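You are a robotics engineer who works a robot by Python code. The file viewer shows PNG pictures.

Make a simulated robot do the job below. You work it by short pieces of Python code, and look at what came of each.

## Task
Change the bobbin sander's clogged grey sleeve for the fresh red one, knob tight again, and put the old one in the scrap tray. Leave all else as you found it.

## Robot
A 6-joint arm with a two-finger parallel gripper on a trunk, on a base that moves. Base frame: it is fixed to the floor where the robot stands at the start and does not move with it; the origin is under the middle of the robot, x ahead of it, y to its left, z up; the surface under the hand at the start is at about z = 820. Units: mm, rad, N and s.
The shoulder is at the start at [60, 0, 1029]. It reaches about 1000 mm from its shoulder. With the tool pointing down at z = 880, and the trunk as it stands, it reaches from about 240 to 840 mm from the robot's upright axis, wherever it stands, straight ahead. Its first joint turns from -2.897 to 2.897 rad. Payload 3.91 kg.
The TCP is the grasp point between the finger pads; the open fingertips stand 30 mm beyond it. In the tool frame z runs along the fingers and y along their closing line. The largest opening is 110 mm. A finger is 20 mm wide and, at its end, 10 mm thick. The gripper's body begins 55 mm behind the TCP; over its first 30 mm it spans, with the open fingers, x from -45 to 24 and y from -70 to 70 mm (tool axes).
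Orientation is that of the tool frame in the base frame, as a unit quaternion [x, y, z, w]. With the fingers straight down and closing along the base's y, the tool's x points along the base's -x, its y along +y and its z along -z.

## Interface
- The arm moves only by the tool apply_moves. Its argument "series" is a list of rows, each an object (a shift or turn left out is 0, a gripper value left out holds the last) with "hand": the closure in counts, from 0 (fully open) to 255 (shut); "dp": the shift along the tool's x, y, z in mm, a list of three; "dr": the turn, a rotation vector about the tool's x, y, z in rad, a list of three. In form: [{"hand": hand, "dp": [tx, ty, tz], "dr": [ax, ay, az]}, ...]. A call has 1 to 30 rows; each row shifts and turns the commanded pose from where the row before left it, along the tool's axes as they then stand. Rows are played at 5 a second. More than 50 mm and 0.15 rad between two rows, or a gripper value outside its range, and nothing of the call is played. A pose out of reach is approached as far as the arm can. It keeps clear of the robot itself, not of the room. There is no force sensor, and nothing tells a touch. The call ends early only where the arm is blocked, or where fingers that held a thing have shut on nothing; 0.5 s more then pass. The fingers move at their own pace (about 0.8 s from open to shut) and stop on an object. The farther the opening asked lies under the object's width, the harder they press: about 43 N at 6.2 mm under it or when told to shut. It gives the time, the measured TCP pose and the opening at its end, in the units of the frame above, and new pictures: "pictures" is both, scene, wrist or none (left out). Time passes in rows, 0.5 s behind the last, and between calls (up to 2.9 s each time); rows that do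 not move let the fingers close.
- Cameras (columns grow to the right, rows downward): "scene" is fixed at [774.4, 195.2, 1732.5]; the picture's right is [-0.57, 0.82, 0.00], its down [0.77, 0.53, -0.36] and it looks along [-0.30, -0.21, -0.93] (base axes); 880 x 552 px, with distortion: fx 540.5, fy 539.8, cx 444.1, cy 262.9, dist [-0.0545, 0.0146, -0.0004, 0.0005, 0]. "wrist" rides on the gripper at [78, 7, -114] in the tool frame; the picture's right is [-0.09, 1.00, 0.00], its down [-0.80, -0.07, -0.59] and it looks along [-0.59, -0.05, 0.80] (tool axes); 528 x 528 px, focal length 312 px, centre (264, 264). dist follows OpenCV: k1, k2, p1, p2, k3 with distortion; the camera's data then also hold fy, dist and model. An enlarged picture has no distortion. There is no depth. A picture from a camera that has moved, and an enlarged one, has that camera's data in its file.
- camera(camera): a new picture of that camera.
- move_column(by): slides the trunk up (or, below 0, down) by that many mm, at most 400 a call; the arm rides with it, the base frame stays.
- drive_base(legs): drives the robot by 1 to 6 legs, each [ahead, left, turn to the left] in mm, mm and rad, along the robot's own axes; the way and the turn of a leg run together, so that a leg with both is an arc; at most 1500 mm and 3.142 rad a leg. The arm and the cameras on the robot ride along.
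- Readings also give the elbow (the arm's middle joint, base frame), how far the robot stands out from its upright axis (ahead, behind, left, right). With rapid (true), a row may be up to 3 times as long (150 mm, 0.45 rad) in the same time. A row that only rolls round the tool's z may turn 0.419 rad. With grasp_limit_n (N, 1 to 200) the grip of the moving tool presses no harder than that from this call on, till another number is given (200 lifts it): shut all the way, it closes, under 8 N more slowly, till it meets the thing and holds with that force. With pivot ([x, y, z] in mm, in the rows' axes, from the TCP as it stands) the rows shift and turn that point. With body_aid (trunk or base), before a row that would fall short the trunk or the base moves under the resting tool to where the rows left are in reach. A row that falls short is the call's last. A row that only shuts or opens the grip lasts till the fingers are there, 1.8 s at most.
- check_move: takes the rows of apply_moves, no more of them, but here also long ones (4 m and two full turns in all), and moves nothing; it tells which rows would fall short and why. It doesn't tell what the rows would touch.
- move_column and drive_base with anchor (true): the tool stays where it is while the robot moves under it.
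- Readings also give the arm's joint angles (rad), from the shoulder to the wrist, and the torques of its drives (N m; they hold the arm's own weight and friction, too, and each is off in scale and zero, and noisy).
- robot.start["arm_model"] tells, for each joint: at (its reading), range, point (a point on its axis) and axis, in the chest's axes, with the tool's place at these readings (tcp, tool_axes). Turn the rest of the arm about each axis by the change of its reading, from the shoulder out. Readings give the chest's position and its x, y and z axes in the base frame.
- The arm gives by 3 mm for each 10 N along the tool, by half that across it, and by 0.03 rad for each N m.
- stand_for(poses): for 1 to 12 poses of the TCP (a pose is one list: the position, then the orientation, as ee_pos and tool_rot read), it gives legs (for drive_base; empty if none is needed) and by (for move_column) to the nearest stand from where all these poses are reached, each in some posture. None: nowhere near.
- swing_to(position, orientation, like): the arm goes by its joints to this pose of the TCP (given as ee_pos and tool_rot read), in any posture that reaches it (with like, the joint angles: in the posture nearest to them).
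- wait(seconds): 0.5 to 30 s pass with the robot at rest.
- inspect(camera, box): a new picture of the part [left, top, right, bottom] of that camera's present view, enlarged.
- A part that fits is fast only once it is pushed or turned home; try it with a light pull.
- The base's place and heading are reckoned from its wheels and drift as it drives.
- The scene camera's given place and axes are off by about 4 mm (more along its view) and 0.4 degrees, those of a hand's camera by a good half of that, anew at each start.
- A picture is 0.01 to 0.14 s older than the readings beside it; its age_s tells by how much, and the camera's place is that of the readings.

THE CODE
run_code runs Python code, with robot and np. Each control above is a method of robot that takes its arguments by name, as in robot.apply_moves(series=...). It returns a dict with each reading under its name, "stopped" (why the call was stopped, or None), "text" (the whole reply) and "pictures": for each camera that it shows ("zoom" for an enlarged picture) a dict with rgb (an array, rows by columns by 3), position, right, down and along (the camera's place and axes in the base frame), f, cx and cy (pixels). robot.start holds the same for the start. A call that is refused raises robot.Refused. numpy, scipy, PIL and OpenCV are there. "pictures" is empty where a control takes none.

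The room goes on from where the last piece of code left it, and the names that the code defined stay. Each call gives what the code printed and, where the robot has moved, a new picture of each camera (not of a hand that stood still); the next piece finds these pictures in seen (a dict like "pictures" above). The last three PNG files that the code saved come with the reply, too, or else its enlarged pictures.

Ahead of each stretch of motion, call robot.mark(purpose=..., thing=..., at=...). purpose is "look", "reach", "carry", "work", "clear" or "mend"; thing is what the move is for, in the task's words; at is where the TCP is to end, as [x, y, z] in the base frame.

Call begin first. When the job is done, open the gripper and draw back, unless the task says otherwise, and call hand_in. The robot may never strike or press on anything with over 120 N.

Request:
begin()

```text
The code runs in /workdir/runs/start0.
time_s: 0.0
ee_pos: [418.7, -269.5, 1125.4]
tool_rot: [0.001, 1.0, 0.0, -0.001]
gripper_width: 109.7
joint angles: [0.499, 0.347, 0.0, 1.417, 0.0, 1.377, -0.499]
joint torques: [-0.38, -16.2, 0.0, -8.85, -0.91, -0.04, -0.22]
elbow: [145.5, -48.3, 1451.2]
trunk travel left (down, up): [-444.0, 96.0]
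robot x, y, heading: [-2.6, 0.3, -0.001]
stands out: [498.0, 280.0, 280.0, 340.0]
chest position: [0.4, -0.3, 1028.3]
chest axes: [[1.0, 0.0, -0.0006], [0.0, 1.0, 0.0007], [0.0006, -0.0007, 1.0]]
at 0 s; pictures: scene, wrist
```

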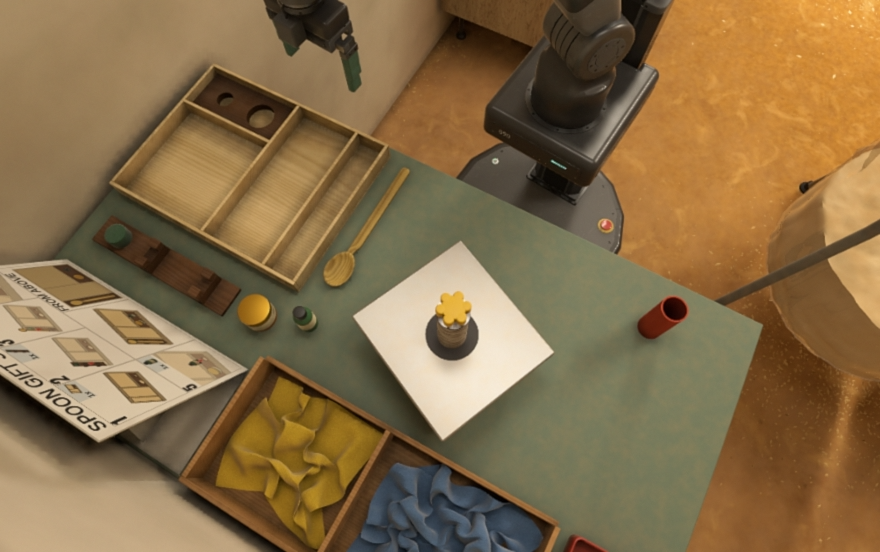

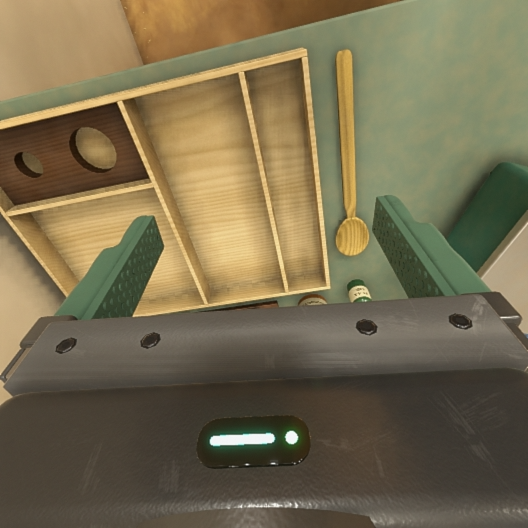

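```python
import numpy as np
from PIL import Image
print({k:v for k,v in robot.start.items() if k not in('pictures',)})
for k,p in robot.start['pictures'].items():
    print(k,{a:b for a,b in p.items() if a!='rgb'})
z1=robot.inspect(camera='scene',box=[400,270,510,380])
z2=robot.inspect(camera='scene',box=[610,270,720,360])
z3=robot.inspect(camera='scene',box=[520,452,680,552])
for z in (z1,z2,z3):
    print({a:b for a,b in z['pictures']['zoom'].items() if a!='rgb'}, z['pictures']['zoom']['rgb'].shape)
```

```text
{'stopped': None, 'text': 'time_s: 0.0\nee_pos: [418.7, -269.5, 1125.4]\ntool_rot: [0.001, 1.0, 0.0, -0.001]\ngripper_width: 109.7\njoint angles: [0.499, 0.347, 0.0, 1.417, 0.0, 1.377, -0.499]\njoint torques: [-0.38, -16.2, 0.0, -8.85, -0.91, -0.04, -0.22]\nelbow: [145.5, -48.3, 1451.2]\ntrunk travel left (down, up): [-444.0, 96.0]\nrobot x, y, heading: [-2.6, 0.3, -0.001]\nstands out: [498.0, 280.0, 280.0, 340.0]\nchest position: [0.4, -0.3, 1028.3]\nchest axes: [[1.0, 0.0, -0.0006], [0.0, 1.0, 0.0007], [0.0006, -0.0007, 1.0]]', 'time_s': 0.0, 'ee_pos': [418.7, -269.5, 1125.4], 'tool_rot': [0.001, 1.0, 0.0, -0.001], 'gripper_width': 109.7, 'joint angles': [0.499, 0.347, 0.0, 1.417, 0.0, 1.377, -0.499], 'joint torques': [-0.38, -16.2, 0.0, -8.85, -0.91, -0.04, -0.22], 'elbow': [145.5, -48.3, 1451.2], 'trunk travel left (down, up)': [-444.0, 96.0], 'robot x, y, heading': [-2.6, 0.3, -0.001], 'stands out': [498.0, 280.0, 280.0, 340.0], 'chest position': [0.4, -0.3, 1028.3], 'chest axes': [[1.0, 0.0, -0.0006], [0.0, 1.0, 0.0007], [0.0006, -0.0007, 1.0]], 'arm_model': {'at': [0.49986, 0.34784, 0.0, 1.41721, 0.0, 1.37637, -0.49986], 'range': [[-2.86234, 2.86234], [-1.46608, 2.05949], [0.0, 0.0], [0.03491, 2.6529], [-2.86234, 2.86234], [-2.00713, 2.00713], [-3.00197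, 3.00197]], 'point': [[59.5, 0.6, -179.8], [59.4, 0.7, 0.2], [97.9, -20.3, 121.5], [146.5, -46.7, 421.5], [237.3, -96.3, 350.3], [416.9, -268.6, 303.3], [417.0, -268.7, 233.3]], 'axis': [[0.0006, -0.0007, -1.0], [0.4793, 0.8776, -0.0003], [0.0, 0.0, 0.0], [0.4793, 0.8776, -0.0003], [0.8612, -0.4705, -0.1922], [0.4793, 0.8776, -0.0004], [0.0006, -0.0008, -1.0]], 'slides': [False, False, False, False, False, False, False], 'tcp': [417.1, -268.8, 98.3], 'tool_axes': [[-1.0, 0.0001, -0.0006], [0.0001, 1.0, -0.0008], [0.0006, -0.0008, -1.0]]}}
scene {'position': array([ 774.4,  195.2, 1732.5]), 'right': array([-0.5691,  0.8223,  0.    ]), 'down': array([ 0.7659,  0.5302, -0.3637]), 'along': array([-0.299 , -0.207 , -0.9315]), 'f': 540.5, 'cx': 444.1, 'cy': 262.9, 'fy': 539.8, 'dist': array([-0.0545,  0.0146, -0.0004,  0.0005,  0.    ]), 'model': 'radial', 'age_s': 0.088}
wrist {'position': array([ 341.3, -263.4, 1239.6]), 'right': array([0.0885, 0.9961, 0.0016]), 'down': array([ 0.8005, -0.0721,  0.595 ]), 'along': array([ 0.5928, -0.0514, -0.8037]), 'f': 312.3, 'cx': 264.0, 'cy': 264.0, 'age_s': 0.037}
{'position': array([ 774.4,  195.2, 1732.5]), 'right': array([-0.5691,  0.8223,  0.    ]), 'down': array([ 0.7659,  0.5302, -0.3637]), 'along': array([-0.299 , -0.207 , -0.9315]), 'f': 2682.4, 'cx': 385.6, 'cy': -35.6, 'age_s': 0.088} (548, 880, 3)
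{'position': array([ 774.4,  195.2, 1732.5]), 'right': array([-0.5691,  0.8223,  0.    ]), 'down': array([ 0.7659,  0.5302, -0.3637]), 'along': array([-0.299 , -0.207 , -0.9315]), 'f': 3235.0, 'cx': -896.5, 'cy': -42.8, 'age_s': 0.088} (548, 880, 3)
{'position': array([ 774.4,  195.2, 1732.5]), 'right': array([-0.5691,  0.8223,  0.    ]), 'down': array([ 0.7659,  0.5302, -0.3637]), 'along': array([-0.299 , -0.207 , -0.9315]), 'f': 2803.2, 'cx': -384.5, 'cy': -989.9, 'age_s': 0.088} (548, 880, 3)
at 0 s; pictures: 002_zoom.png, 003_zoom.png, 004_zoom.png
```

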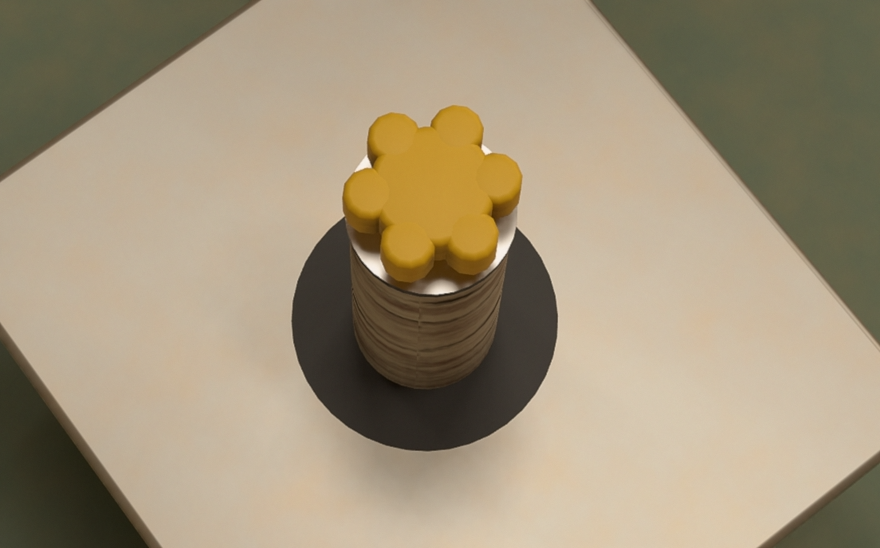

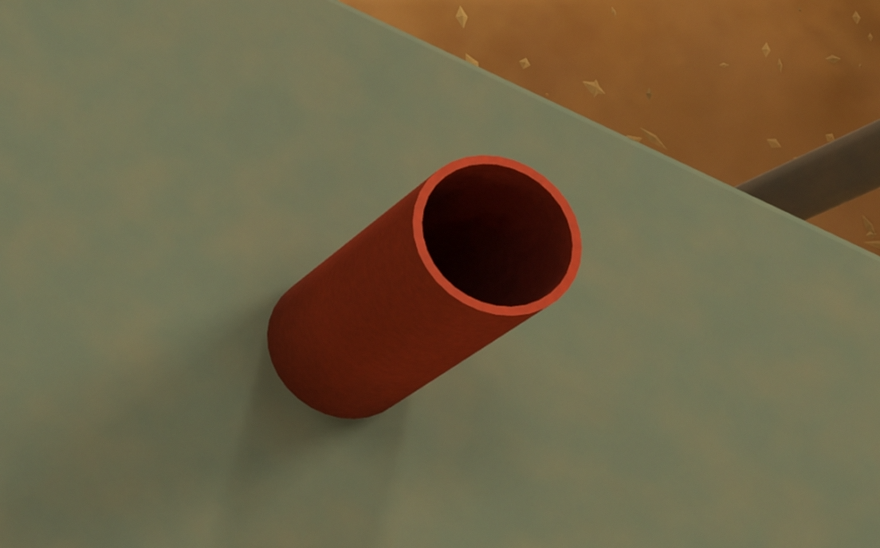

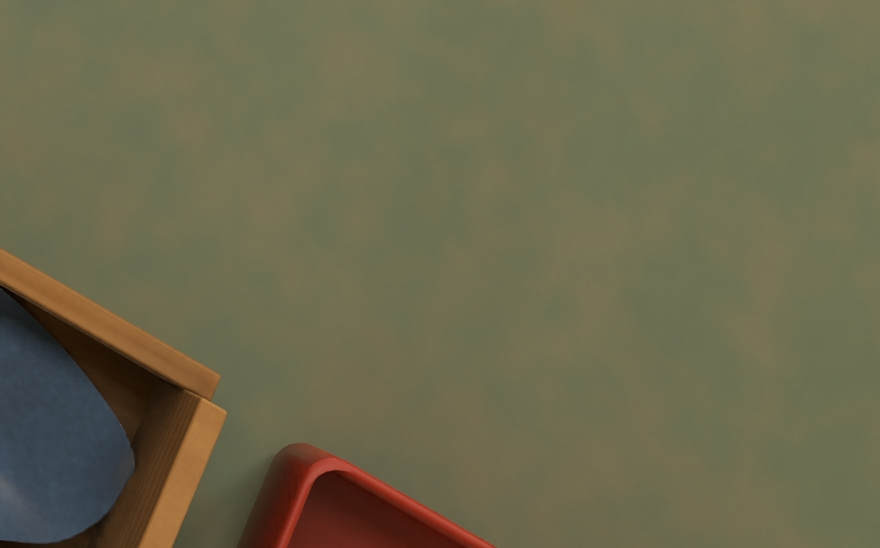

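```python
import cv2
from scipy.spatial.transform import Rotation as Rot
def ray(p,u,v):
    if 'dist' in p and p.get('dist') is not None:
        K=np.array([[p['f'],0,p['cx']],[0,p.get('fy',p['f']),p['cy']],[0,0,1]])
        x,y=cv2.undistortPoints(np.array([[[u,v]]],float),K,np.array(p['dist'],float))[0,0]
    else:
        x=(u-p['cx'])/p['f']; y=(v-p['cy'])/p.get('fy',p['f'])
    d=np.array(p['right'])*x+np.array(p['down'])*y+np.array(p['along'])
    return np.array(p['position'],float),d/np.linalg.norm(d)
def onz(p,u,v,z):
    o,d=ray(p,u,v); return o+d*(z-o[2])/d[2]
def proj(p,P):
    q=np.atleast_2d(np.array(P,float))-p['position']
    M=np.array([p['right'],p['down'],p['along']]).T
    c=np.linalg.solve(M,q.T).T
    x=c[:,0]/c[:,2]; y=c[:,1]/c[:,2]
    if 'dist' in p and p.get('dist') is not None:
        k1,k2,p1,p2,k3=p['dist']; r2=x*x+y*y; s=1+k1*r2+k2*r2**2+k3*r2**3
        x,y=x*s+2*p1*x*y+p2*(r2+2*x*x), y*s+p1*(r2+2*y*y)+2*p2*x*y
    return np.squeeze(np.stack([p['f']*x+p['cx'],p.get('fy',p['f'])*y+p['cy']],1))
def tri(*rs):
    A=np.zeros((3,3));b=np.zeros(3)
    for o,d in rs:
        M=np.eye(3)-np.outer(d,d);A+=M;b+=M@o
    P=np.linalg.solve(A,b)
    return P,[np.linalg.norm(np.cross(P-o,d)) for o,d in rs]
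np.set_printoptions(precision=2,suppress=True)
S0=robot.start['pictures']['scene'];W0=robot.start['pictures']['wrist']
Z1,Z2,Z3=[z['pictures']['zoom'] for z in (z1,z2,z3)]
print('spoon tip',tri(ray(S0,406,169),ray(W0,345,50)))
print('spoon bowl',tri(ray(S0,339,269),ray(W0,352,236)))
print('box corner',tri(ray(S0,389,146),ray(W0,306,48)))
print('box corner',tri(ray(S0,296,286),ray(W0,329,289)))
print('red base',onz(Z2,345,345,820))
for z in (900,910,920,930,940): print(z,onz(Z2,497,235,z))
for z in (880,900,920,940,960):
    print(z,[onz(S0,*c,z) for c in [(461,241),(554,351),(443,439),(353,317)]],onz(Z1,425,320,z))
print('tray',onz(Z3,300,445,850))
print('table',[onz(S0,*c,820) for c in [(762,324),(688,550),(400,152)]])
zz=robot.inspect(camera='wrist',box=[400,130,528,330])
zz2=robot.inspect(camera='scene',box=[330,220,580,450])
```

```text
spoon tip (array([ 364.86, -176.81,  827.78]), [np.float64(0.9099171761422855), np.float64(0.9099171761422591)])
spoon bowl (array([ 601.4, -151.8,  832.3]), [np.float64(0.6903760608801278), np.float64(0.6903760608800484)])
box corner (array([ 357.1 , -221.63,  858.23]), [np.float64(0.3031891471573129), np.float64(0.3031891471572371)])
box corner (array([ 675.66, -185.58,  862.17]), [np.float64(3.7662739126284652), np.float64(3.7662739126284954)])
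red base [376.13 356.28 820.  ]
900 [360.74 361.87 900.  ]
910 [365.71 359.87 910.  ]
920 [370.68 357.86 920.  ]
930 [375.64 355.86 930.  ]
940 [380.61 353.86 940.  ]
880 [array([450.91,   6.61, 880.  ]), array([525.26, 236.17, 880.  ]), array([736.75, 167.05, 880.  ]), array([663.53, -62.53, 880.  ])] [595.3   86.75 880.  ]
900 [array([458.5 ,  11.04, 900.  ]), array([531.11, 235.21, 900.  ]), array([737.63, 167.71, 900.  ]), array([666.13, -56.49, 900.  ])] [599.5   89.29 900.  ]
920 [array([466.09,  15.46, 920.  ]), array([536.95, 234.25, 920.  ]), array([738.52, 168.37, 920.  ]), array([668.74, -50.44, 920.  ])] [603.7   91.84 920.  ]
940 [array([473.68,  19.89, 940.  ]), array([542.8 , 233.29, 940.  ]), array([739.4 , 169.03, 940.  ]), array([671.34, -44.4 , 940.  ])] [607.91  94.38 940.  ]
960 [array([481.27,  24.31, 960.  ]), array([548.64, 232.33, 960.  ]), array([740.28, 169.69, 960.  ]), array([673.94, -38.35, 960.  ])] [612.11  96.93 960.  ]
tray [738.14 404.59 850.  ]
table [array([257.64, 519.9 , 820.  ]), array([657.74, 568.36, 820.  ]), array([ 337.46, -213.31,  820.  ])]
at 0 s; pictures: 005_zoom.png, 006_zoom.png
```

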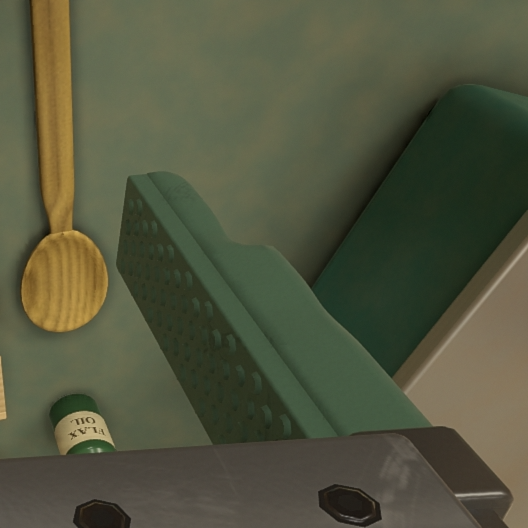

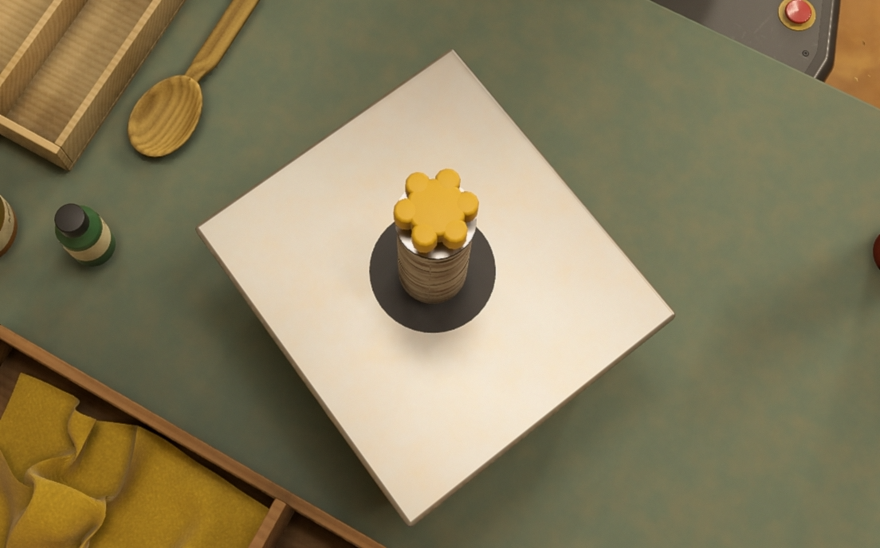

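```python
ZW=zz['pictures']['zoom'];ZS=zz2['pictures']['zoom']
for z in range(880,1000,10):
    a=onz(ZS,453,52,z);b=onz(ZS,199,231,z)
    n=np.cross(b-a,[0,0,1]);n/=np.linalg.norm(n)
    print(z,[(onz(ZW,*c,z)-a)@n for c in [(403,392),(527,243)]], onz(Z1,425,320,z))
for z in range(1000,1120,10):
    print(z,onz(Z1,432,190,z),onz(Z1,432,214,z),np.linalg.norm(onz(Z1,343,197,z)-onz(Z1,522,178,z)))
zk=robot.inspect(camera='scene',box=[420,280,490,360])
```

```text
880 [np.float64(-88.34960654053475), np.float64(-88.70378699993165)] [595.3   86.75 880.  ]
890 [np.float64(-74.51706690070942), np.float64(-74.86139807035676)] [597.4   88.02 890.  ]
900 [np.float64(-60.68452726088414), np.float64(-61.01900914078178)] [599.5   89.29 900.  ]
910 [np.float64(-46.85198762105888), np.float64(-47.17662021120691)] [601.6   90.57 910.  ]
920 [np.float64(-33.01944798123361), np.float64(-33.334231281632)] [603.7   91.84 920.  ]
930 [np.float64(-19.186908341408312), np.float64(-19.491842352057084)] [605.81  93.11 930.  ]
940 [np.float64(-5.354368701583004), np.float64(-5.6494534224821535)] [607.91  94.38 940.  ]
950 [np.float64(8.478170938242219), np.float64(8.192935507092722)] [610.01  95.65 950.  ]
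960 [np.float64(22.31071057806749), np.float64(22.035324436667644)] [612.11  96.93 960.  ]
970 [np.float64(36.14325021789283), np.float64(35.87771336624253)] [614.21  98.2  970.  ]
980 [np.float64(49.975789857718055), np.float64(49.72010229581748)] [616.31  99.47 980.  ]
990 [np.float64(63.80832949754333), np.float64(63.562491225392364)] [618.41 100.74 990.  ]
1000 [ 588.3    82.38 1000.  ] [ 594.13   86.36 1000.  ] 51.16950277429532
1010 [ 590.84   83.92 1010.  ] [ 596.59   87.84 1010.  ] 50.47094300945851
1020 [ 593.38   85.46 1020.  ] [ 599.05   89.33 1020.  ] 49.77238324462168
1030 [ 595.92   87.   1030.  ] [ 601.51   90.82 1030.  ] 49.073823479784885
1040 [ 598.46   88.54 1040.  ] [ 603.97   92.3  1040.  ] 48.375263714948105
1050 [ 601.     90.08 1050.  ] [ 606.43   93.79 1050.  ] 47.676703950111325
1060 [ 603.54   91.62 1060.  ] [ 608.89   95.27 1060.  ] 46.97814418527455
1070 [ 606.08   93.16 1070.  ] [ 611.35   96.76 1070.  ] 46.279584420437686
1080 [ 608.63   94.7  1080.  ] [ 613.82   98.25 1080.  ] 45.58102465560091
1090 [ 611.17   96.24 1090.  ] [ 616.28   99.73 1090.  ] 44.88246489076415
1100 [ 613.71   97.78 1100.  ] [ 618.74  101.22 1100.  ] 44.18390512592729
1110 [ 616.25   99.32 1110.  ] [ 621.2  102.7 1110. ] 43.48534536109051
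at 0 s; pictures: 007_zoom.png
```

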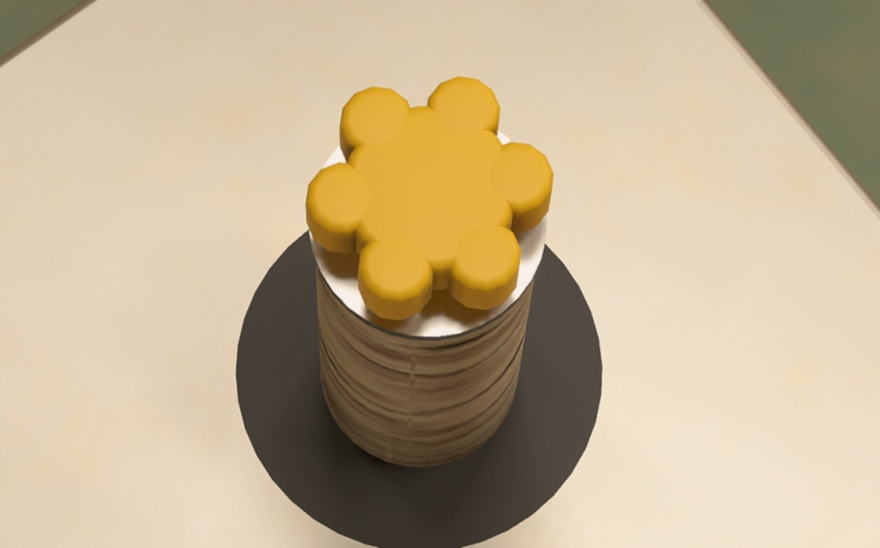

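```python
ZK=zk['pictures']['zoom']
lob=[(375,116),(464,106),(521,172),(485,258),(394,268),(338,195)]
L=np.array([onz(ZK,*c,1080) for c in lob]);c0=L.mean(0);print(c0,np.degrees(np.arctan2(*(L-c0)[:,[1,0]].T)),np.linalg.norm(L-c0,axis=1))
R0=Rot.from_quat([0,1,0,0])
def RY(yaw): return Rot.from_rotvec([0,0,yaw])*R0
class St: pass
st=St(); st.p=np.array(robot.start['ee_pos']); st.R=Rot.from_quat(robot.start['tool_rot']); st.yaw=0.0; st.last=robot.start
def yaw_of(R,near):
    m=(R*R0.inv()).as_matrix(); y=np.arctan2(m[1,0]-m[0,1],m[0,0]+m[1,1]); return y+2*np.pi*np.round((near-y)/(2*np.pi))
def show(r):
    R=Rot.from_quat(r['tool_rot'])
    print('t',r['time_s'],'pos',r['ee_pos'],'cmd',st.p,'yaw %.3f/%.3f'%(yaw_of(R,st.yaw),st.yaw),'zax',np.round(R.as_matrix()[:2,2]*1000),'w',r['gripper_width'],'stop',r['stopped'])
    print('   q',r['joint angles'],'tau',r['joint torques'])
def mkrows(poses):
    p,R=st.p.copy(),st.R; rows=[]
    for P,yaw,h in poses:
        Rn=RY(yaw); row={'dp':R.inv().apply(np.array(P,float)-p).tolist(),'dr':(R.inv()*Rn).as_rotvec().tolist()}
        row['dr']=[0.0 if abs(a)<1e-9 else a for a in row['dr']]; row['dp']=[0.0 if abs(a)<1e-9 else a for a in row['dp']]
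        if h is not None: row['hand']=int(round(h))
        rows.append(row); p,R=np.array(P,float),Rn
    return rows
def play(poses,pictures='none',**kw):
    r=None
    for i in range(0,len(poses),30):
        ch=poses[i:i+30]
        r=robot.apply_moves(series=mkrows(ch),pictures=pictures if i+30>=len(poses) else 'none',**kw)
        st.p=np.array(ch[-1][0],float); st.yaw=ch[-1][1]; st.R=RY(st.yaw); st.last=r
        show(r)
        if r['stopped']: print(r['text']); break
    return r
def path(wps,step=40,astep=0.14,hand=None,start=None):
    # wps: [(P,yaw)], eased at both ends
    pts=[np.r_[st.p,st.yaw] if start is None else np.r_[start[0],start[1]]]+[np.r_[np.array(P,float),y] for P,y in wps]
    pts=np.array(pts); d=np.diff(pts,axis=0)
    cost=np.maximum(np.linalg.norm(d[:,:3],axis=1)/step,np.abs(d[:,3])/astep)+1e-9
    s=np.r_[0,np.cumsum(cost)]; n=max(1,int(np.ceil(s[-1])))
    w=np.ones(n+1) if n>1 else np.ones(1)
    if n>1: w[0]=w[-1]=0.5
    t=np.cumsum(w)/w.sum()*s[-1]
    out=np.stack([np.interp(t,s,pts[:,k]) for k in range(4)],1)
    return [(o[:3],o[3],hand) for o in out]
def H(w): return 255*(1-w/110)
robot.mark(purpose='reach',thing='knob',at=[480,20,1160])
r=play(path([([480,20,1160],-0.3)],hand=H(70)))
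```

```text
[ 607.33   93.9  1080.  ] [-108.5  -168.28  133.36   70.78   11.93  -49.11] [16.72 16.65 17.07 17.06 16.99 16.93]
t 2.8 pos [478.2, 21.1, 1161.7] cmd [ 480.   20. 1160.] yaw -0.301/-0.300 zax [-2. -2.] w 69.9 stop None
   q [-0.206, 0.258, 0.0, 1.428, 0.0, 1.456, 0.506] tau [-0.02, -14.76, -0.05, -8.96, -0.83, -0.13, -0.22]
at 3 s; pictures: scene, wrist
```

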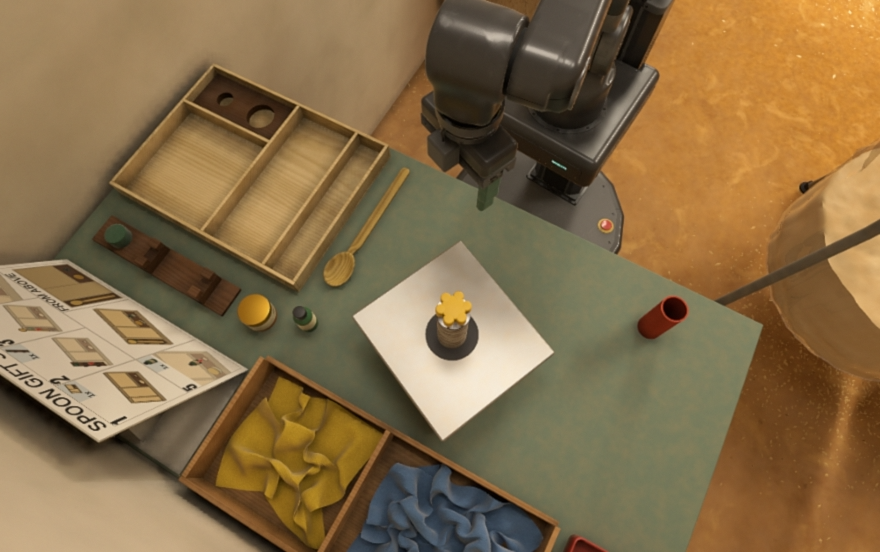

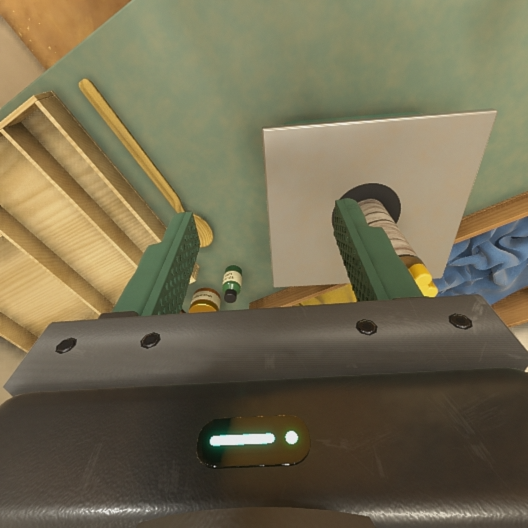

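```python
W1=seen['wrist']
a=robot.inspect(camera='wrist',box=[330,175,460,305])['pictures']['zoom']
b=robot.inspect(camera='wrist',box=[250,70,510,330])['pictures']['zoom']
W1a,W1b=a,b
print(W1['position'],a['position'])
```

```text
[ 405.6   50.  1274.6] [ 405.6   50.  1274.6]
at 3 s; pictures: 010_zoom.png, 011_zoom.png
```

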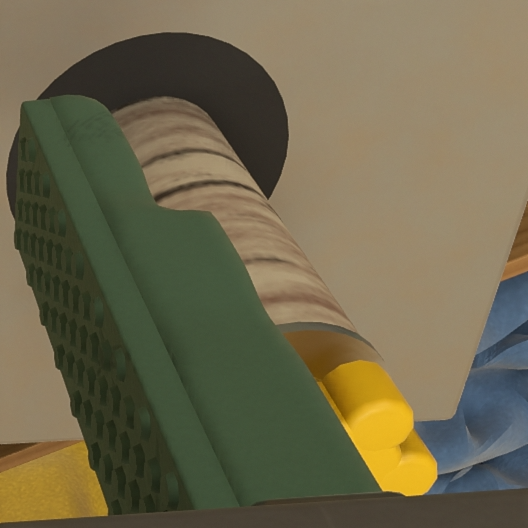

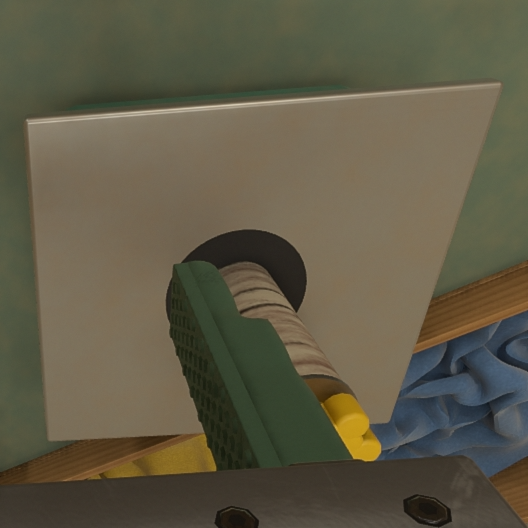

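```python
cs=[]
for s,w in [((453,52),(27,122)),((674,315),(501,85)),((411,524),(393,423)),((198,231),(48,440))]:
    P,e=tri(ray(ZS,*s),ray(W1b,*w));cs.append(P);print(P,e[0])
print(np.mean(cs,0))
print(tri(ray(ZK,464,106),ray(W1a,385,423)))
print(tri(ray(ZK,521,172),ray(W1a,411,477)))
```

```text
[476.76  20.21 943.67] 0.9000394027948356
[546.51 234.35 944.34] 0.05609548274312044
[741.13 171.36 948.52] 1.0716774186470988
[672.51 -44.22 943.55] 1.116310854883085
[609.23  95.42 945.02]
(array([ 592.02,   99.05, 1091.62]), [np.float64(7.038321166311745), np.float64(7.038321166311788)])
(array([ 600.13,  107.98, 1095.92]), [np.float64(0.5173407311748605), np.float64(0.517340731174855)])
at 3 s; pictures: none, as the robot has not moved
```

```python
print(tri(ray(ZK,521,172),ray(W1a,385,423)))
print(tri(ray(ZK,485,258),ray(W1a,411,477)))
def circ(c,r,z,n=90):
    t=np.linspace(0,2*np.pi,n); return np.stack([c[0]+r*np.cos(t),c[1]+r*np.sin(t),np.full(n,z)],1)
def overlay(p,curves,name,scale=1):
    im=np.ascontiguousarray(p['rgb']).copy()
    if scale!=1: im=cv2.resize(im,None,fx=scale,fy=scale,interpolation=cv2.INTER_CUBIC)
    cols=[(0,255,255),(255,0,255),(0,255,0),(255,255,255),(0,128,255),(255,0,0)]
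    for i,c in enumerate(curves):
        for u,v in np.atleast_2d(proj(p,c)):
            if abs(u)<1e4 and abs(v)<1e4: cv2.circle(im,(int(round(u*scale)),int(round(v*scale))),1,cols[i%6],-1)
    Image.fromarray(im).save(name)
C=np.array([609.0,95.0])
cv=[circ(C,40,945),circ(C,22,945),circ(C,23,1055),circ(C,23,1058),circ(C,23,1086)]
overlay(ZK,cv,'a.png');overlay(W1a,cv,'b.png',1.5)
```

```text
(array([ 596.67,  107.33, 1084.38]), [np.float64(0.4451215082285593), np.float64(0.44512150822865054)])
(array([ 613.73,  110.96, 1083.78]), [np.float64(0.48225548298826254), np.float64(0.4822554829883063)])
at 3 s; pictures: a.png, b.png
```

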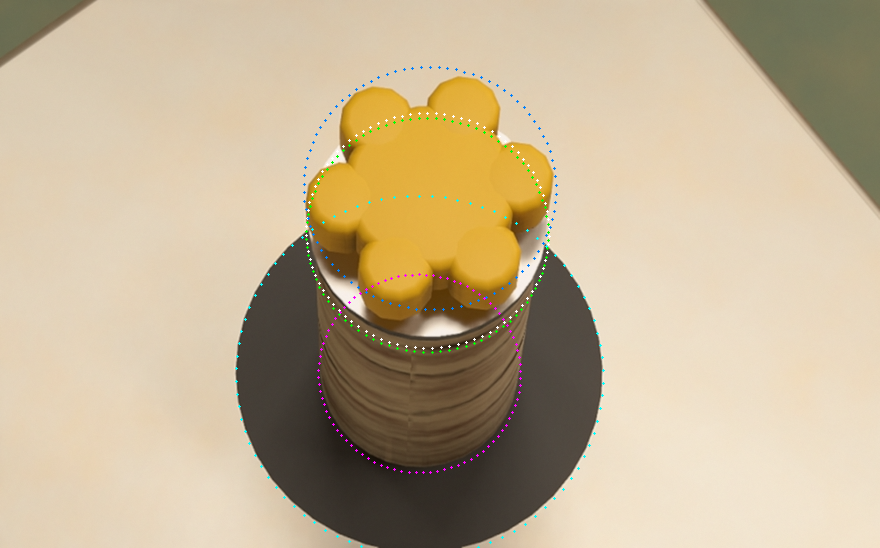

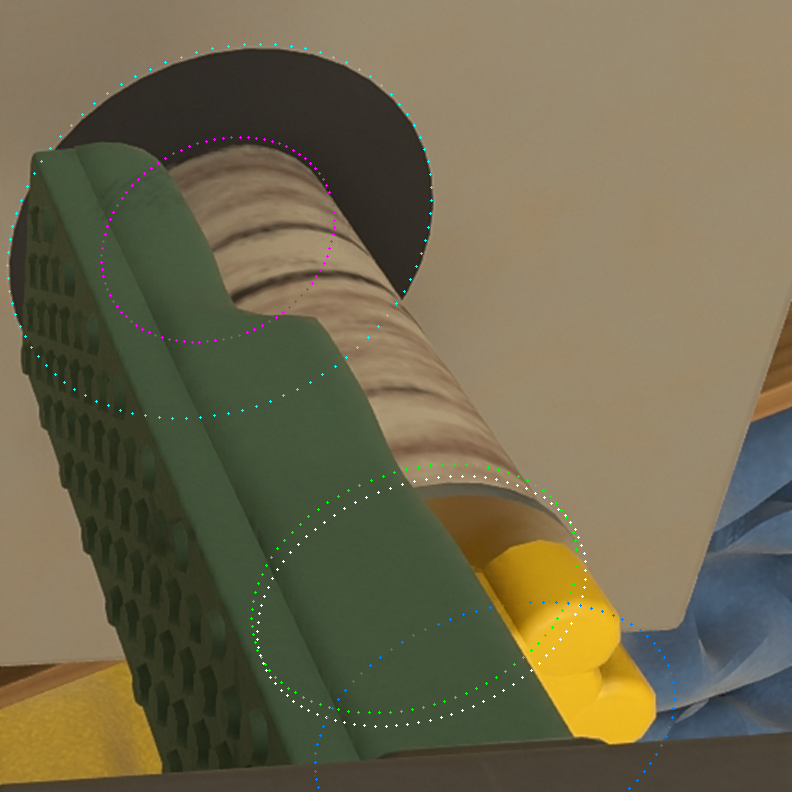

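```python
st.p=st.p+np.array([-1.4,0.8,1.3])
robot.mark(purpose='reach',thing='knob',at=[608.5,94.8,1097])
r=play(path([([590,84,1150],-1.65),([608.5,94.8,1128],-1.892)],hand=H(64)))
W2=robot.camera(camera='wrist')['pictures']['wrist']
W2a=robot.inspect(camera='wrist',box=[164,130,364,330])['pictures']['zoom']
C=np.array([608.5,94.8])
def lobes(C,z,a0,r=16.8): return np.array([[C[0]+r*np.cos(a0+k*np.pi/3),C[1]+r*np.sin(a0+k*np.pi/3),z] for k in range(6)])
overlay(W2a,[circ(C,40,945),circ(C,22.5,1062)]+[np.vstack([circ(l,6,1084,30) for l in lobes(C,1084,np.radians(11.6))])],'a.png',1.8)
```

```text
t 5.8 pos [607.8, 93.3, 1126.7] cmd [ 608.5   94.8 1128. ] yaw -1.887/-1.892 zax [ 1. -2.] w 63.9 stop None
   q [-0.286, 0.586, 0.0, 1.072, 0.0, 1.48, 2.175] tau [0.03, -22.66, -0.03, -9.2, -0.81, -0.23, -0.22]
at 6 s; pictures: scene, wrist, a.png
```

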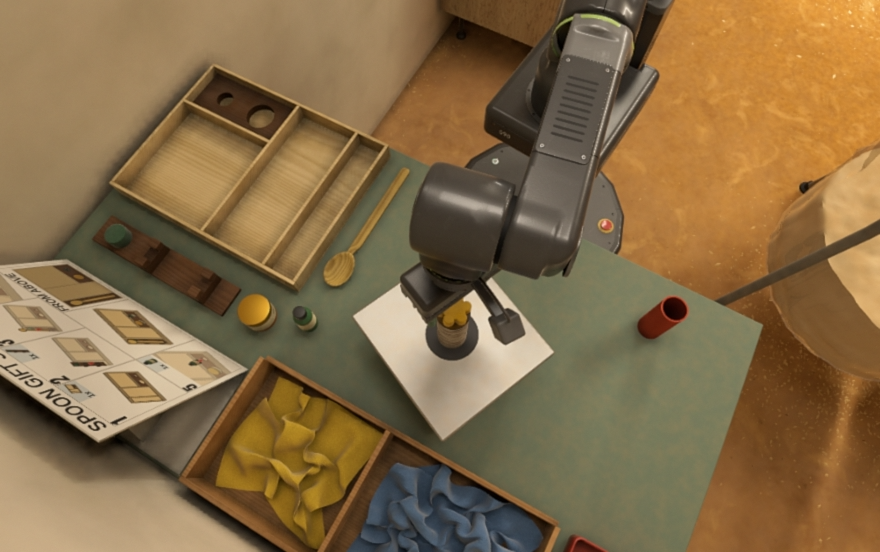

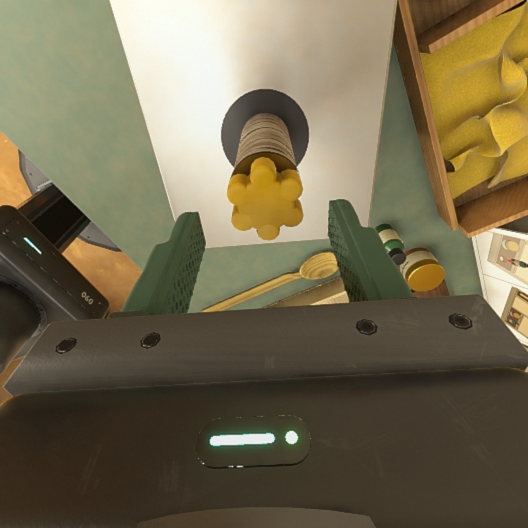

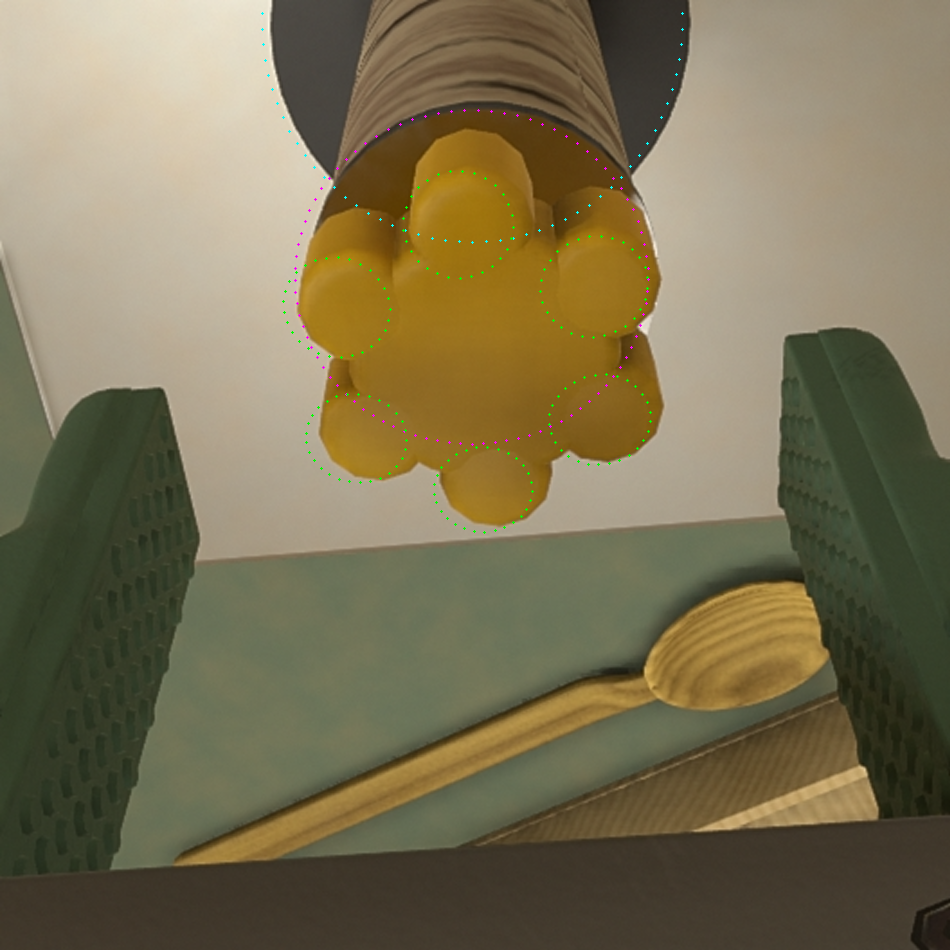

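```python
def toolcam(p,r):
    R=Rot.from_quat(r['tool_rot']);q=dict(p)
    q['position']=R.inv().apply(np.array(p['position'])-r['ee_pos'])
    for k in('right','down','along'): q[k]=R.inv().apply(p[k])
    return q
T=toolcam(W2a,r)
np.set_printoptions(precision=3,suppress=True)
print({k:T[k] for k in('position','right','down','along')})
for c in [(163,389),(199,540),(786,336),(779,500)]:
    print(onz(T,c[0]/1.8,c[1]/1.8,30))
lp=[(470,222),(603,284),(608,415),(497,485),(373,434),(352,304)]
for z in (41,43,45):
    Lp=np.array([onz(T,u/1.8,v/1.8,z) for u,v in lp]);c=Lp.mean(0)
    print(z,c,np.linalg.norm(Lp-c,axis=1),np.degrees(np.arctan2(*(Lp-c)[:,[1,0]].T)))
sm=[3,4,5,0,1,2]
for (u,v),i in zip(lp,sm): print(tri(ray(W2a,u/1.8,v/1.8),ray(ZK,*lob[i])))
W2b=robot.inspect(camera='wrist',box=[185,80,350,245])['pictures']['zoom']
print(r['text'])
```

```text
{'position': array([  78.063,    7.609, -114.379]), 'right': array([-0.09 ,  0.996,  0.001]), 'down': array([-0.802, -0.072, -0.593]), 'along': array([-0.591, -0.054,  0.805])}
[  8.071 -32.549  30.   ]
[-11.272 -32.543  30.   ]
[ 8.273 34.014 30.   ]
[-11.855  33.901  30.   ]
41 [ 2.926  1.712 41.   ] [16.466 16.125 16.114 16.455 16.108 16.302] [  -0.241   59.811  120.488  179.428 -120.614  -59.565]
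43 [ 1.958  1.636 43.   ] [16.678 16.333 16.321 16.667 16.315 16.512] [  -0.241   59.811  120.488  179.428 -120.614  -59.565]
45 [ 0.991  1.56  45.   ] [16.89  16.54  16.529 16.879 16.523 16.722] [  -0.241   59.811  120.488  179.428 -120.614  -59.565]
(array([ 614.997,  111.043, 1086.143]), [np.float64(0.5621559834062697), np.float64(0.5621559834063667)])
(array([ 625.696,   98.49 , 1085.547]), [np.float64(0.5091085552521012), np.float64(0.5091085552521658)])
(array([ 620.092,   82.061, 1083.889]), [np.float64(0.7743121506120137), np.float64(0.774312150611967)])
(array([ 604.284,   79.085, 1084.896]), [np.float64(0.943117741159691), np.float64(0.9431177411595129)])
(array([ 593.239,   91.225, 1084.267]), [np.float64(0.9732025392248819), np.float64(0.9732025392249698)])
(array([ 598.075,  107.058, 1084.5  ]), [np.float64(1.1933020750603902), np.float64(1.1933020750603642)])
time_s: 5.8
ee_pos: [607.8, 93.3, 1126.7]
tool_rot: [0.81, 0.587, 0.0, 0.001]
gripper_width: 63.9
joint angles: [-0.286, 0.586, 0.0, 1.072, 0.0, 1.48, 2.175]
joint torques: [0.03, -22.66, -0.03, -9.2, -0.81, -0.23, -0.22]
elbow: [249.1, 54.1, 1417.1]
joints allow a turn about the tool's z of: [0.698, -5.061]
trunk travel left (down, up): [-444.0, 96.0]
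robot x, y, heading: [-2.6, 0.3, -0.001]
stands out: [669.0, 280.0, 280.0, 280.0]
chest position: [0.7, 0.0, 1028.8]
chest axes: [[1.0, 0.0, -0.0013], [0.0, 1.0, -0.0004], [0.0013, 0.0004, 1.0]]
at 6 s; pictures: 016_zoom.png
```

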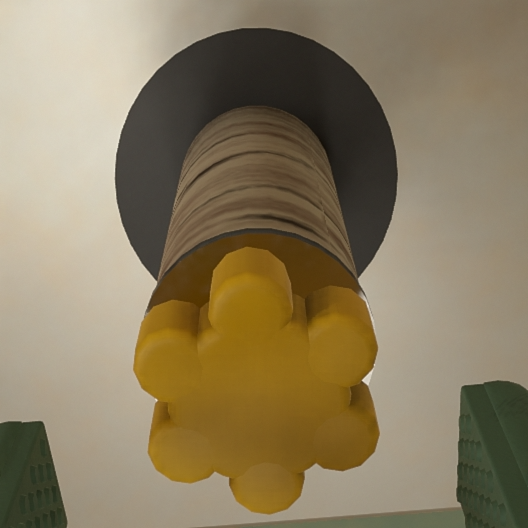

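```python
r2=r
d=st.R.apply([2.8,1.1,29]);tgt=st.p+d;print(tgt)
robot.mark(purpose='reach',thing='knob',at=tgt.tolist())
r=play(path([(tgt,st.yaw)],step=15,hand=H(54)))
r3=r
W3=robot.camera(camera='wrist')['pictures']['wrist']
W3a=robot.inspect(camera='wrist',box=[184,140,354,310])['pictures']['zoom']
overlay(W3a,[],'a.png',1.8)
S3=robot.inspect(camera='scene',box=[415,275,495,355])['pictures']['zoom']
overlay(S3,[],'b.png')
```

```text
[ 610.428   97.11  1099.   ]
t 6.8 pos [611.1, 96.6, 1099.5] cmd [ 610.428   97.11  1099.   ] yaw -1.887/-1.892 zax [-0. -3.] w 54.0 stop None
   q [-0.291, 0.611, 0.0, 1.115, -0.002, 1.414, 2.18] tau [-0.63, -23.1, -0.07, -8.68, -0.84, -0.18, -0.15]
at 7 s; pictures: scene, wrist, a.png, b.png
```

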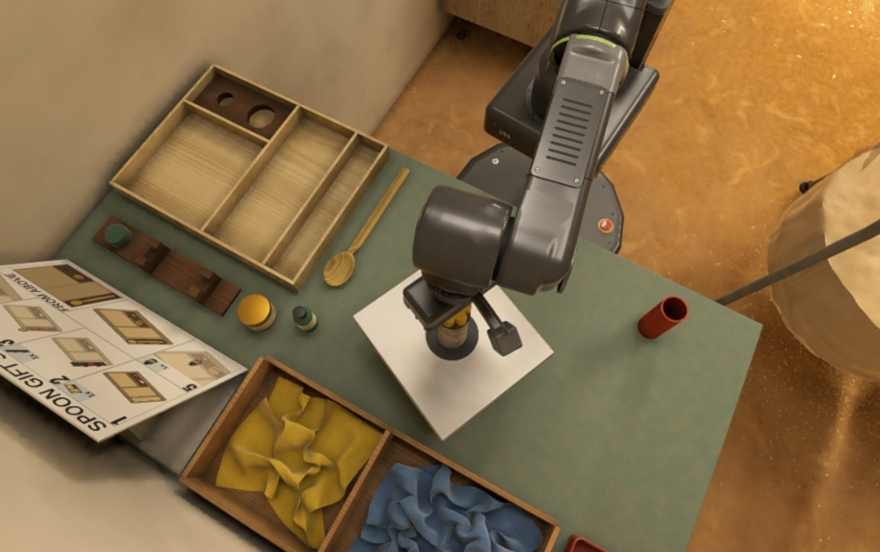

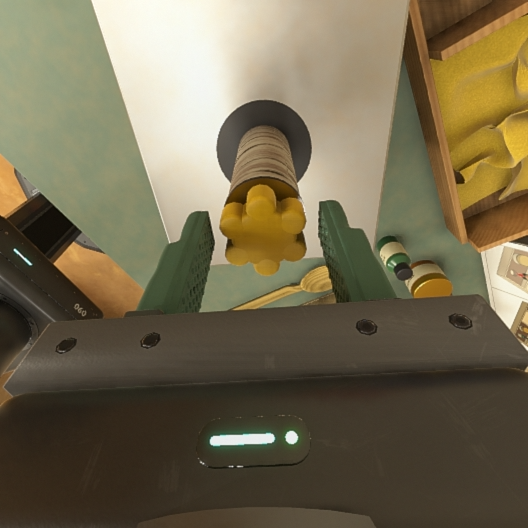

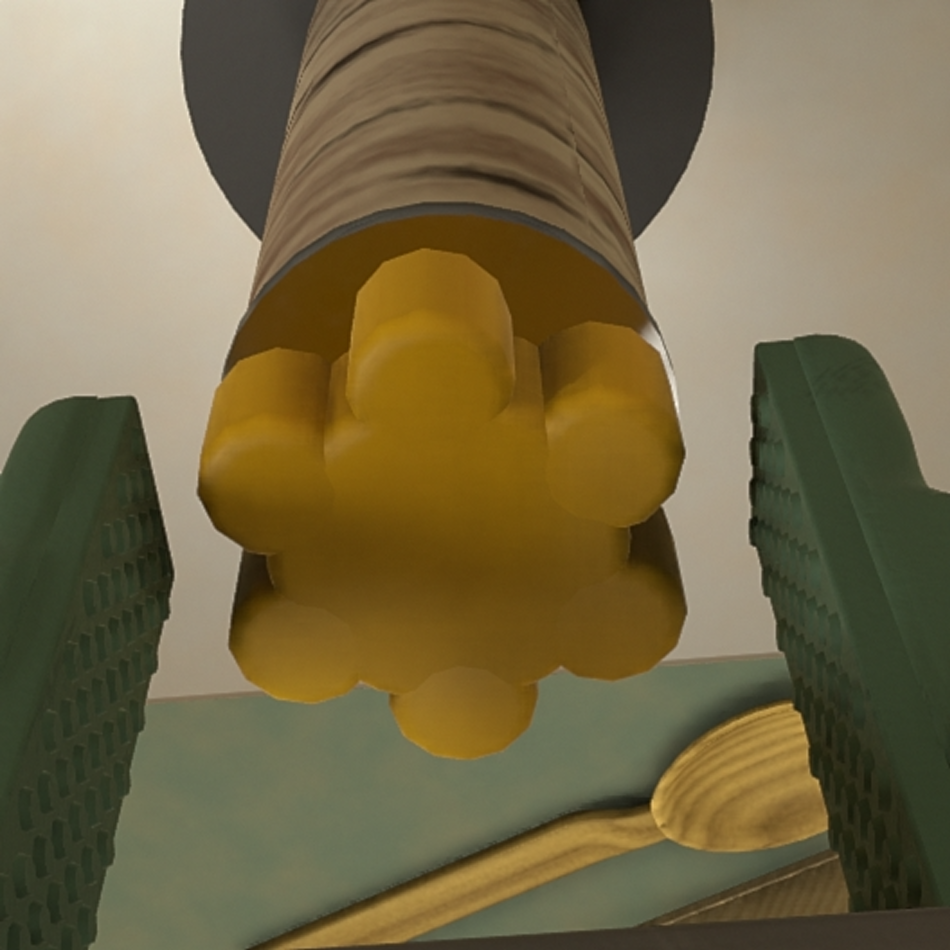

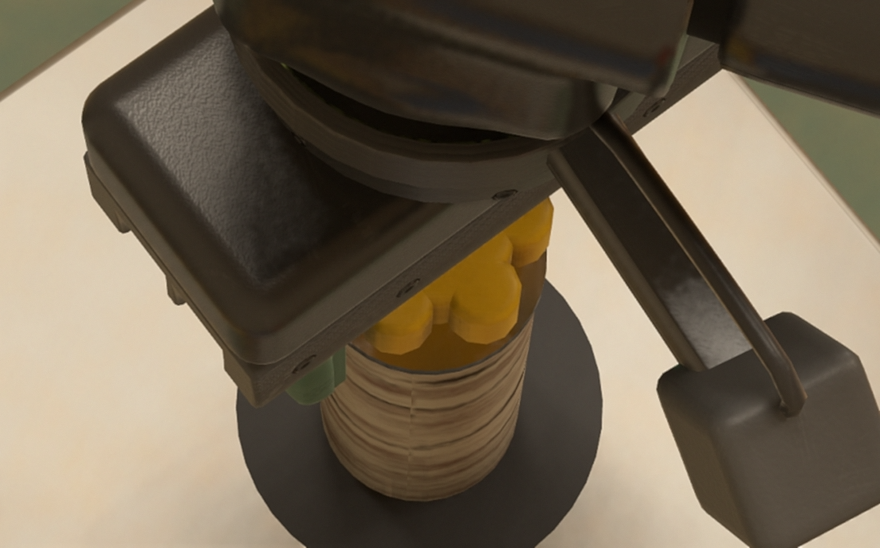

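```python
T3=toolcam(W3a,r3)
print({k:T3[k] for k in('position','right','down','along')})
for c in [(134,396),(174,577),(756,344),(750,540)]:
    print(onz(T3,c[0]/1.8,c[1]/1.8,30))
T0=toolcam(ZW,robot.start);print({k:T0[k] for k in('position','right','down','along')})
print('open',onz(T0,128,176,30),onz(T0,117,264,30))
lp3=[(430,387),(614,459),(622,619),(463,710),(294,646),(265,488)]
for z in (11,13,15,17):
    Lp=np.array([onz(T3,u/1.8,v/1.8,z) for u,v in lp3]);c=Lp.mean(0)
    print(z,c,np.linalg.norm(Lp-c,axis=1),np.degrees(np.arctan2(*(Lp-c)[:,[1,0]].T)))
# screws on the body, and finger long edges
print([onz(T3,u/1.8,v/1.8,z) for (u,v,z) in [(0,768,-10),(950,770,-10)]])
def onx(p,u,v,k,val):
    o,d=ray(p,u,v); return o+d*(val-o[k])/d[k]
print(onx(T3,0,768/1.8,1,-27.5),onx(T3,949/1.8,770/1.8,1,29))
```

```text
{'position': array([  76.911,    6.426, -111.812]), 'right': array([-0.091,  0.996,  0.   ]), 'down': array([-0.802, -0.073, -0.593]), 'along': array([-0.59 , -0.054,  0.806])}
[  8.482 -28.014  30.   ]
[-10.799 -27.956  30.   ]
[ 8.511 27.43  30.   ]
[-11.635  27.141  30.   ]
{'position': array([  77.64 ,    5.945, -114.045]), 'right': array([-0.087,  0.996, -0.002]), 'down': array([-0.799, -0.071, -0.597]), 'along': array([-0.595, -0.05 ,  0.803])}
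open [ 7.474 56.079 30.   ] [-11.664  56.302  30.   ]
11 [ 0.869 -0.458 11.   ] [15.469 16.041 15.99  15.884 15.946 16.068] [   0.043   60.565  117.978 -179.607 -119.076  -61.029]
13 [-0.37 -0.57 13.  ] [15.72  16.302 16.251 16.143 16.206 16.33 ] [   0.043   60.565  117.978 -179.607 -119.076  -61.029]
15 [-1.608 -0.683 15.   ] [15.972 16.563 16.511 16.401 16.466 16.592] [   0.043   60.565  117.978 -179.607 -119.076  -61.029]
17 [-2.846 -0.795 17.   ] [16.224 16.825 16.771 16.66  16.725 16.853] [   0.043   60.565  117.978 -179.607 -119.076  -61.029]
[array([ -1.569, -34.304, -10.   ]), array([ -8.18 ,  36.434, -10.   ])]
[ 11.542 -27.5   -27.009] [ 12.746  29.    -35.032]
at 7 s; pictures: none, as the robot has not moved
```

```python
for p,P,y in [(W0,[417.3,-268.7,1126.7],0),(W1,[478.6,20.8,1161.3],-0.3),(W2,[608.5,94.8,1128],-1.892),(W3,[610.43,97.11,1099],-1.892)]:
    q=toolcam(p,{'ee_pos':np.array(P),'tool_rot':RY(y).as_quat()})
    print(q['position'],np.round(q['right']*1000,1),np.round(q['along']*1000,1))
rr=robot.camera(camera='wrist');print(rr.keys(),rr['text'])
```

```text
[  76.     5.3 -112.9] [-88.5 996.1  -1.6] [-592.8  -51.4  803.7]
[  78.369    6.323 -113.3  ] [-87.6 996.1   2.1] [-591.3  -53.8  804.7]
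[  76.587    6.872 -113.   ] [-85.3 996.3  -1. ] [-592.1  -49.9  804.3]
[  76.979    6.816 -112.1  ] [-85.9 996.4  -0.5] [-592.6  -50.7  803.9]
dict_keys(['stopped', 'text', 'taken', 'pictures']) taken
at 7 s; pictures: none, as the robot has not moved
```

```python
CX=np.array([609.6,95.8])
robot.mark(purpose='reach',thing='knob',at=[*CX,1097.5])
P=np.r_[CX,1097.5]
r=play([(P,st.yaw,H(48)),(P,st.yaw,255)])
robot.mark(purpose='work',thing='knob',at=[*CX,1097.5])
y0=st.yaw
r=play([(P,y0+a,None) for a in (0.08,0.2,0.35,0.5)])
W4a=robot.inspect(camera='wrist',box=[184,140,354,310])['pictures']['zoom']
overlay(W4a,[],'a.png',1.8)
S4=robot.inspect(camera='scene',box=[415,275,495,355])['pictures']['zoom']
overlay(S4,[],'b.png')
```

```text
t 8.0 pos [610.3, 95.1, 1097.0] cmd [ 609.6   95.8 1097.5] yaw -1.887/-1.892 zax [-2. -1.] w 40.3 stop None
   q [-0.288, 0.613, 0.0, 1.119, 0.0, 1.412, 2.176] tau [0.01, -22.99, 0.07, -9.48, -1.05, -0.71, -0.18]
t 9.4 pos [610.3, 95.1, 1097.1] cmd [ 609.6   95.8 1097.5] yaw -1.388/-1.392 zax [-1. -4.] w 40.3 stop None
   q [-0.29, 0.611, 0.0, 1.121, -0.002, 1.412, 1.679] tau [-0.23, -22.66, -0.01, -9.34, -0.92, -0.29, -0.27]
at 9 s; pictures: scene, wrist, a.png, b.png
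```

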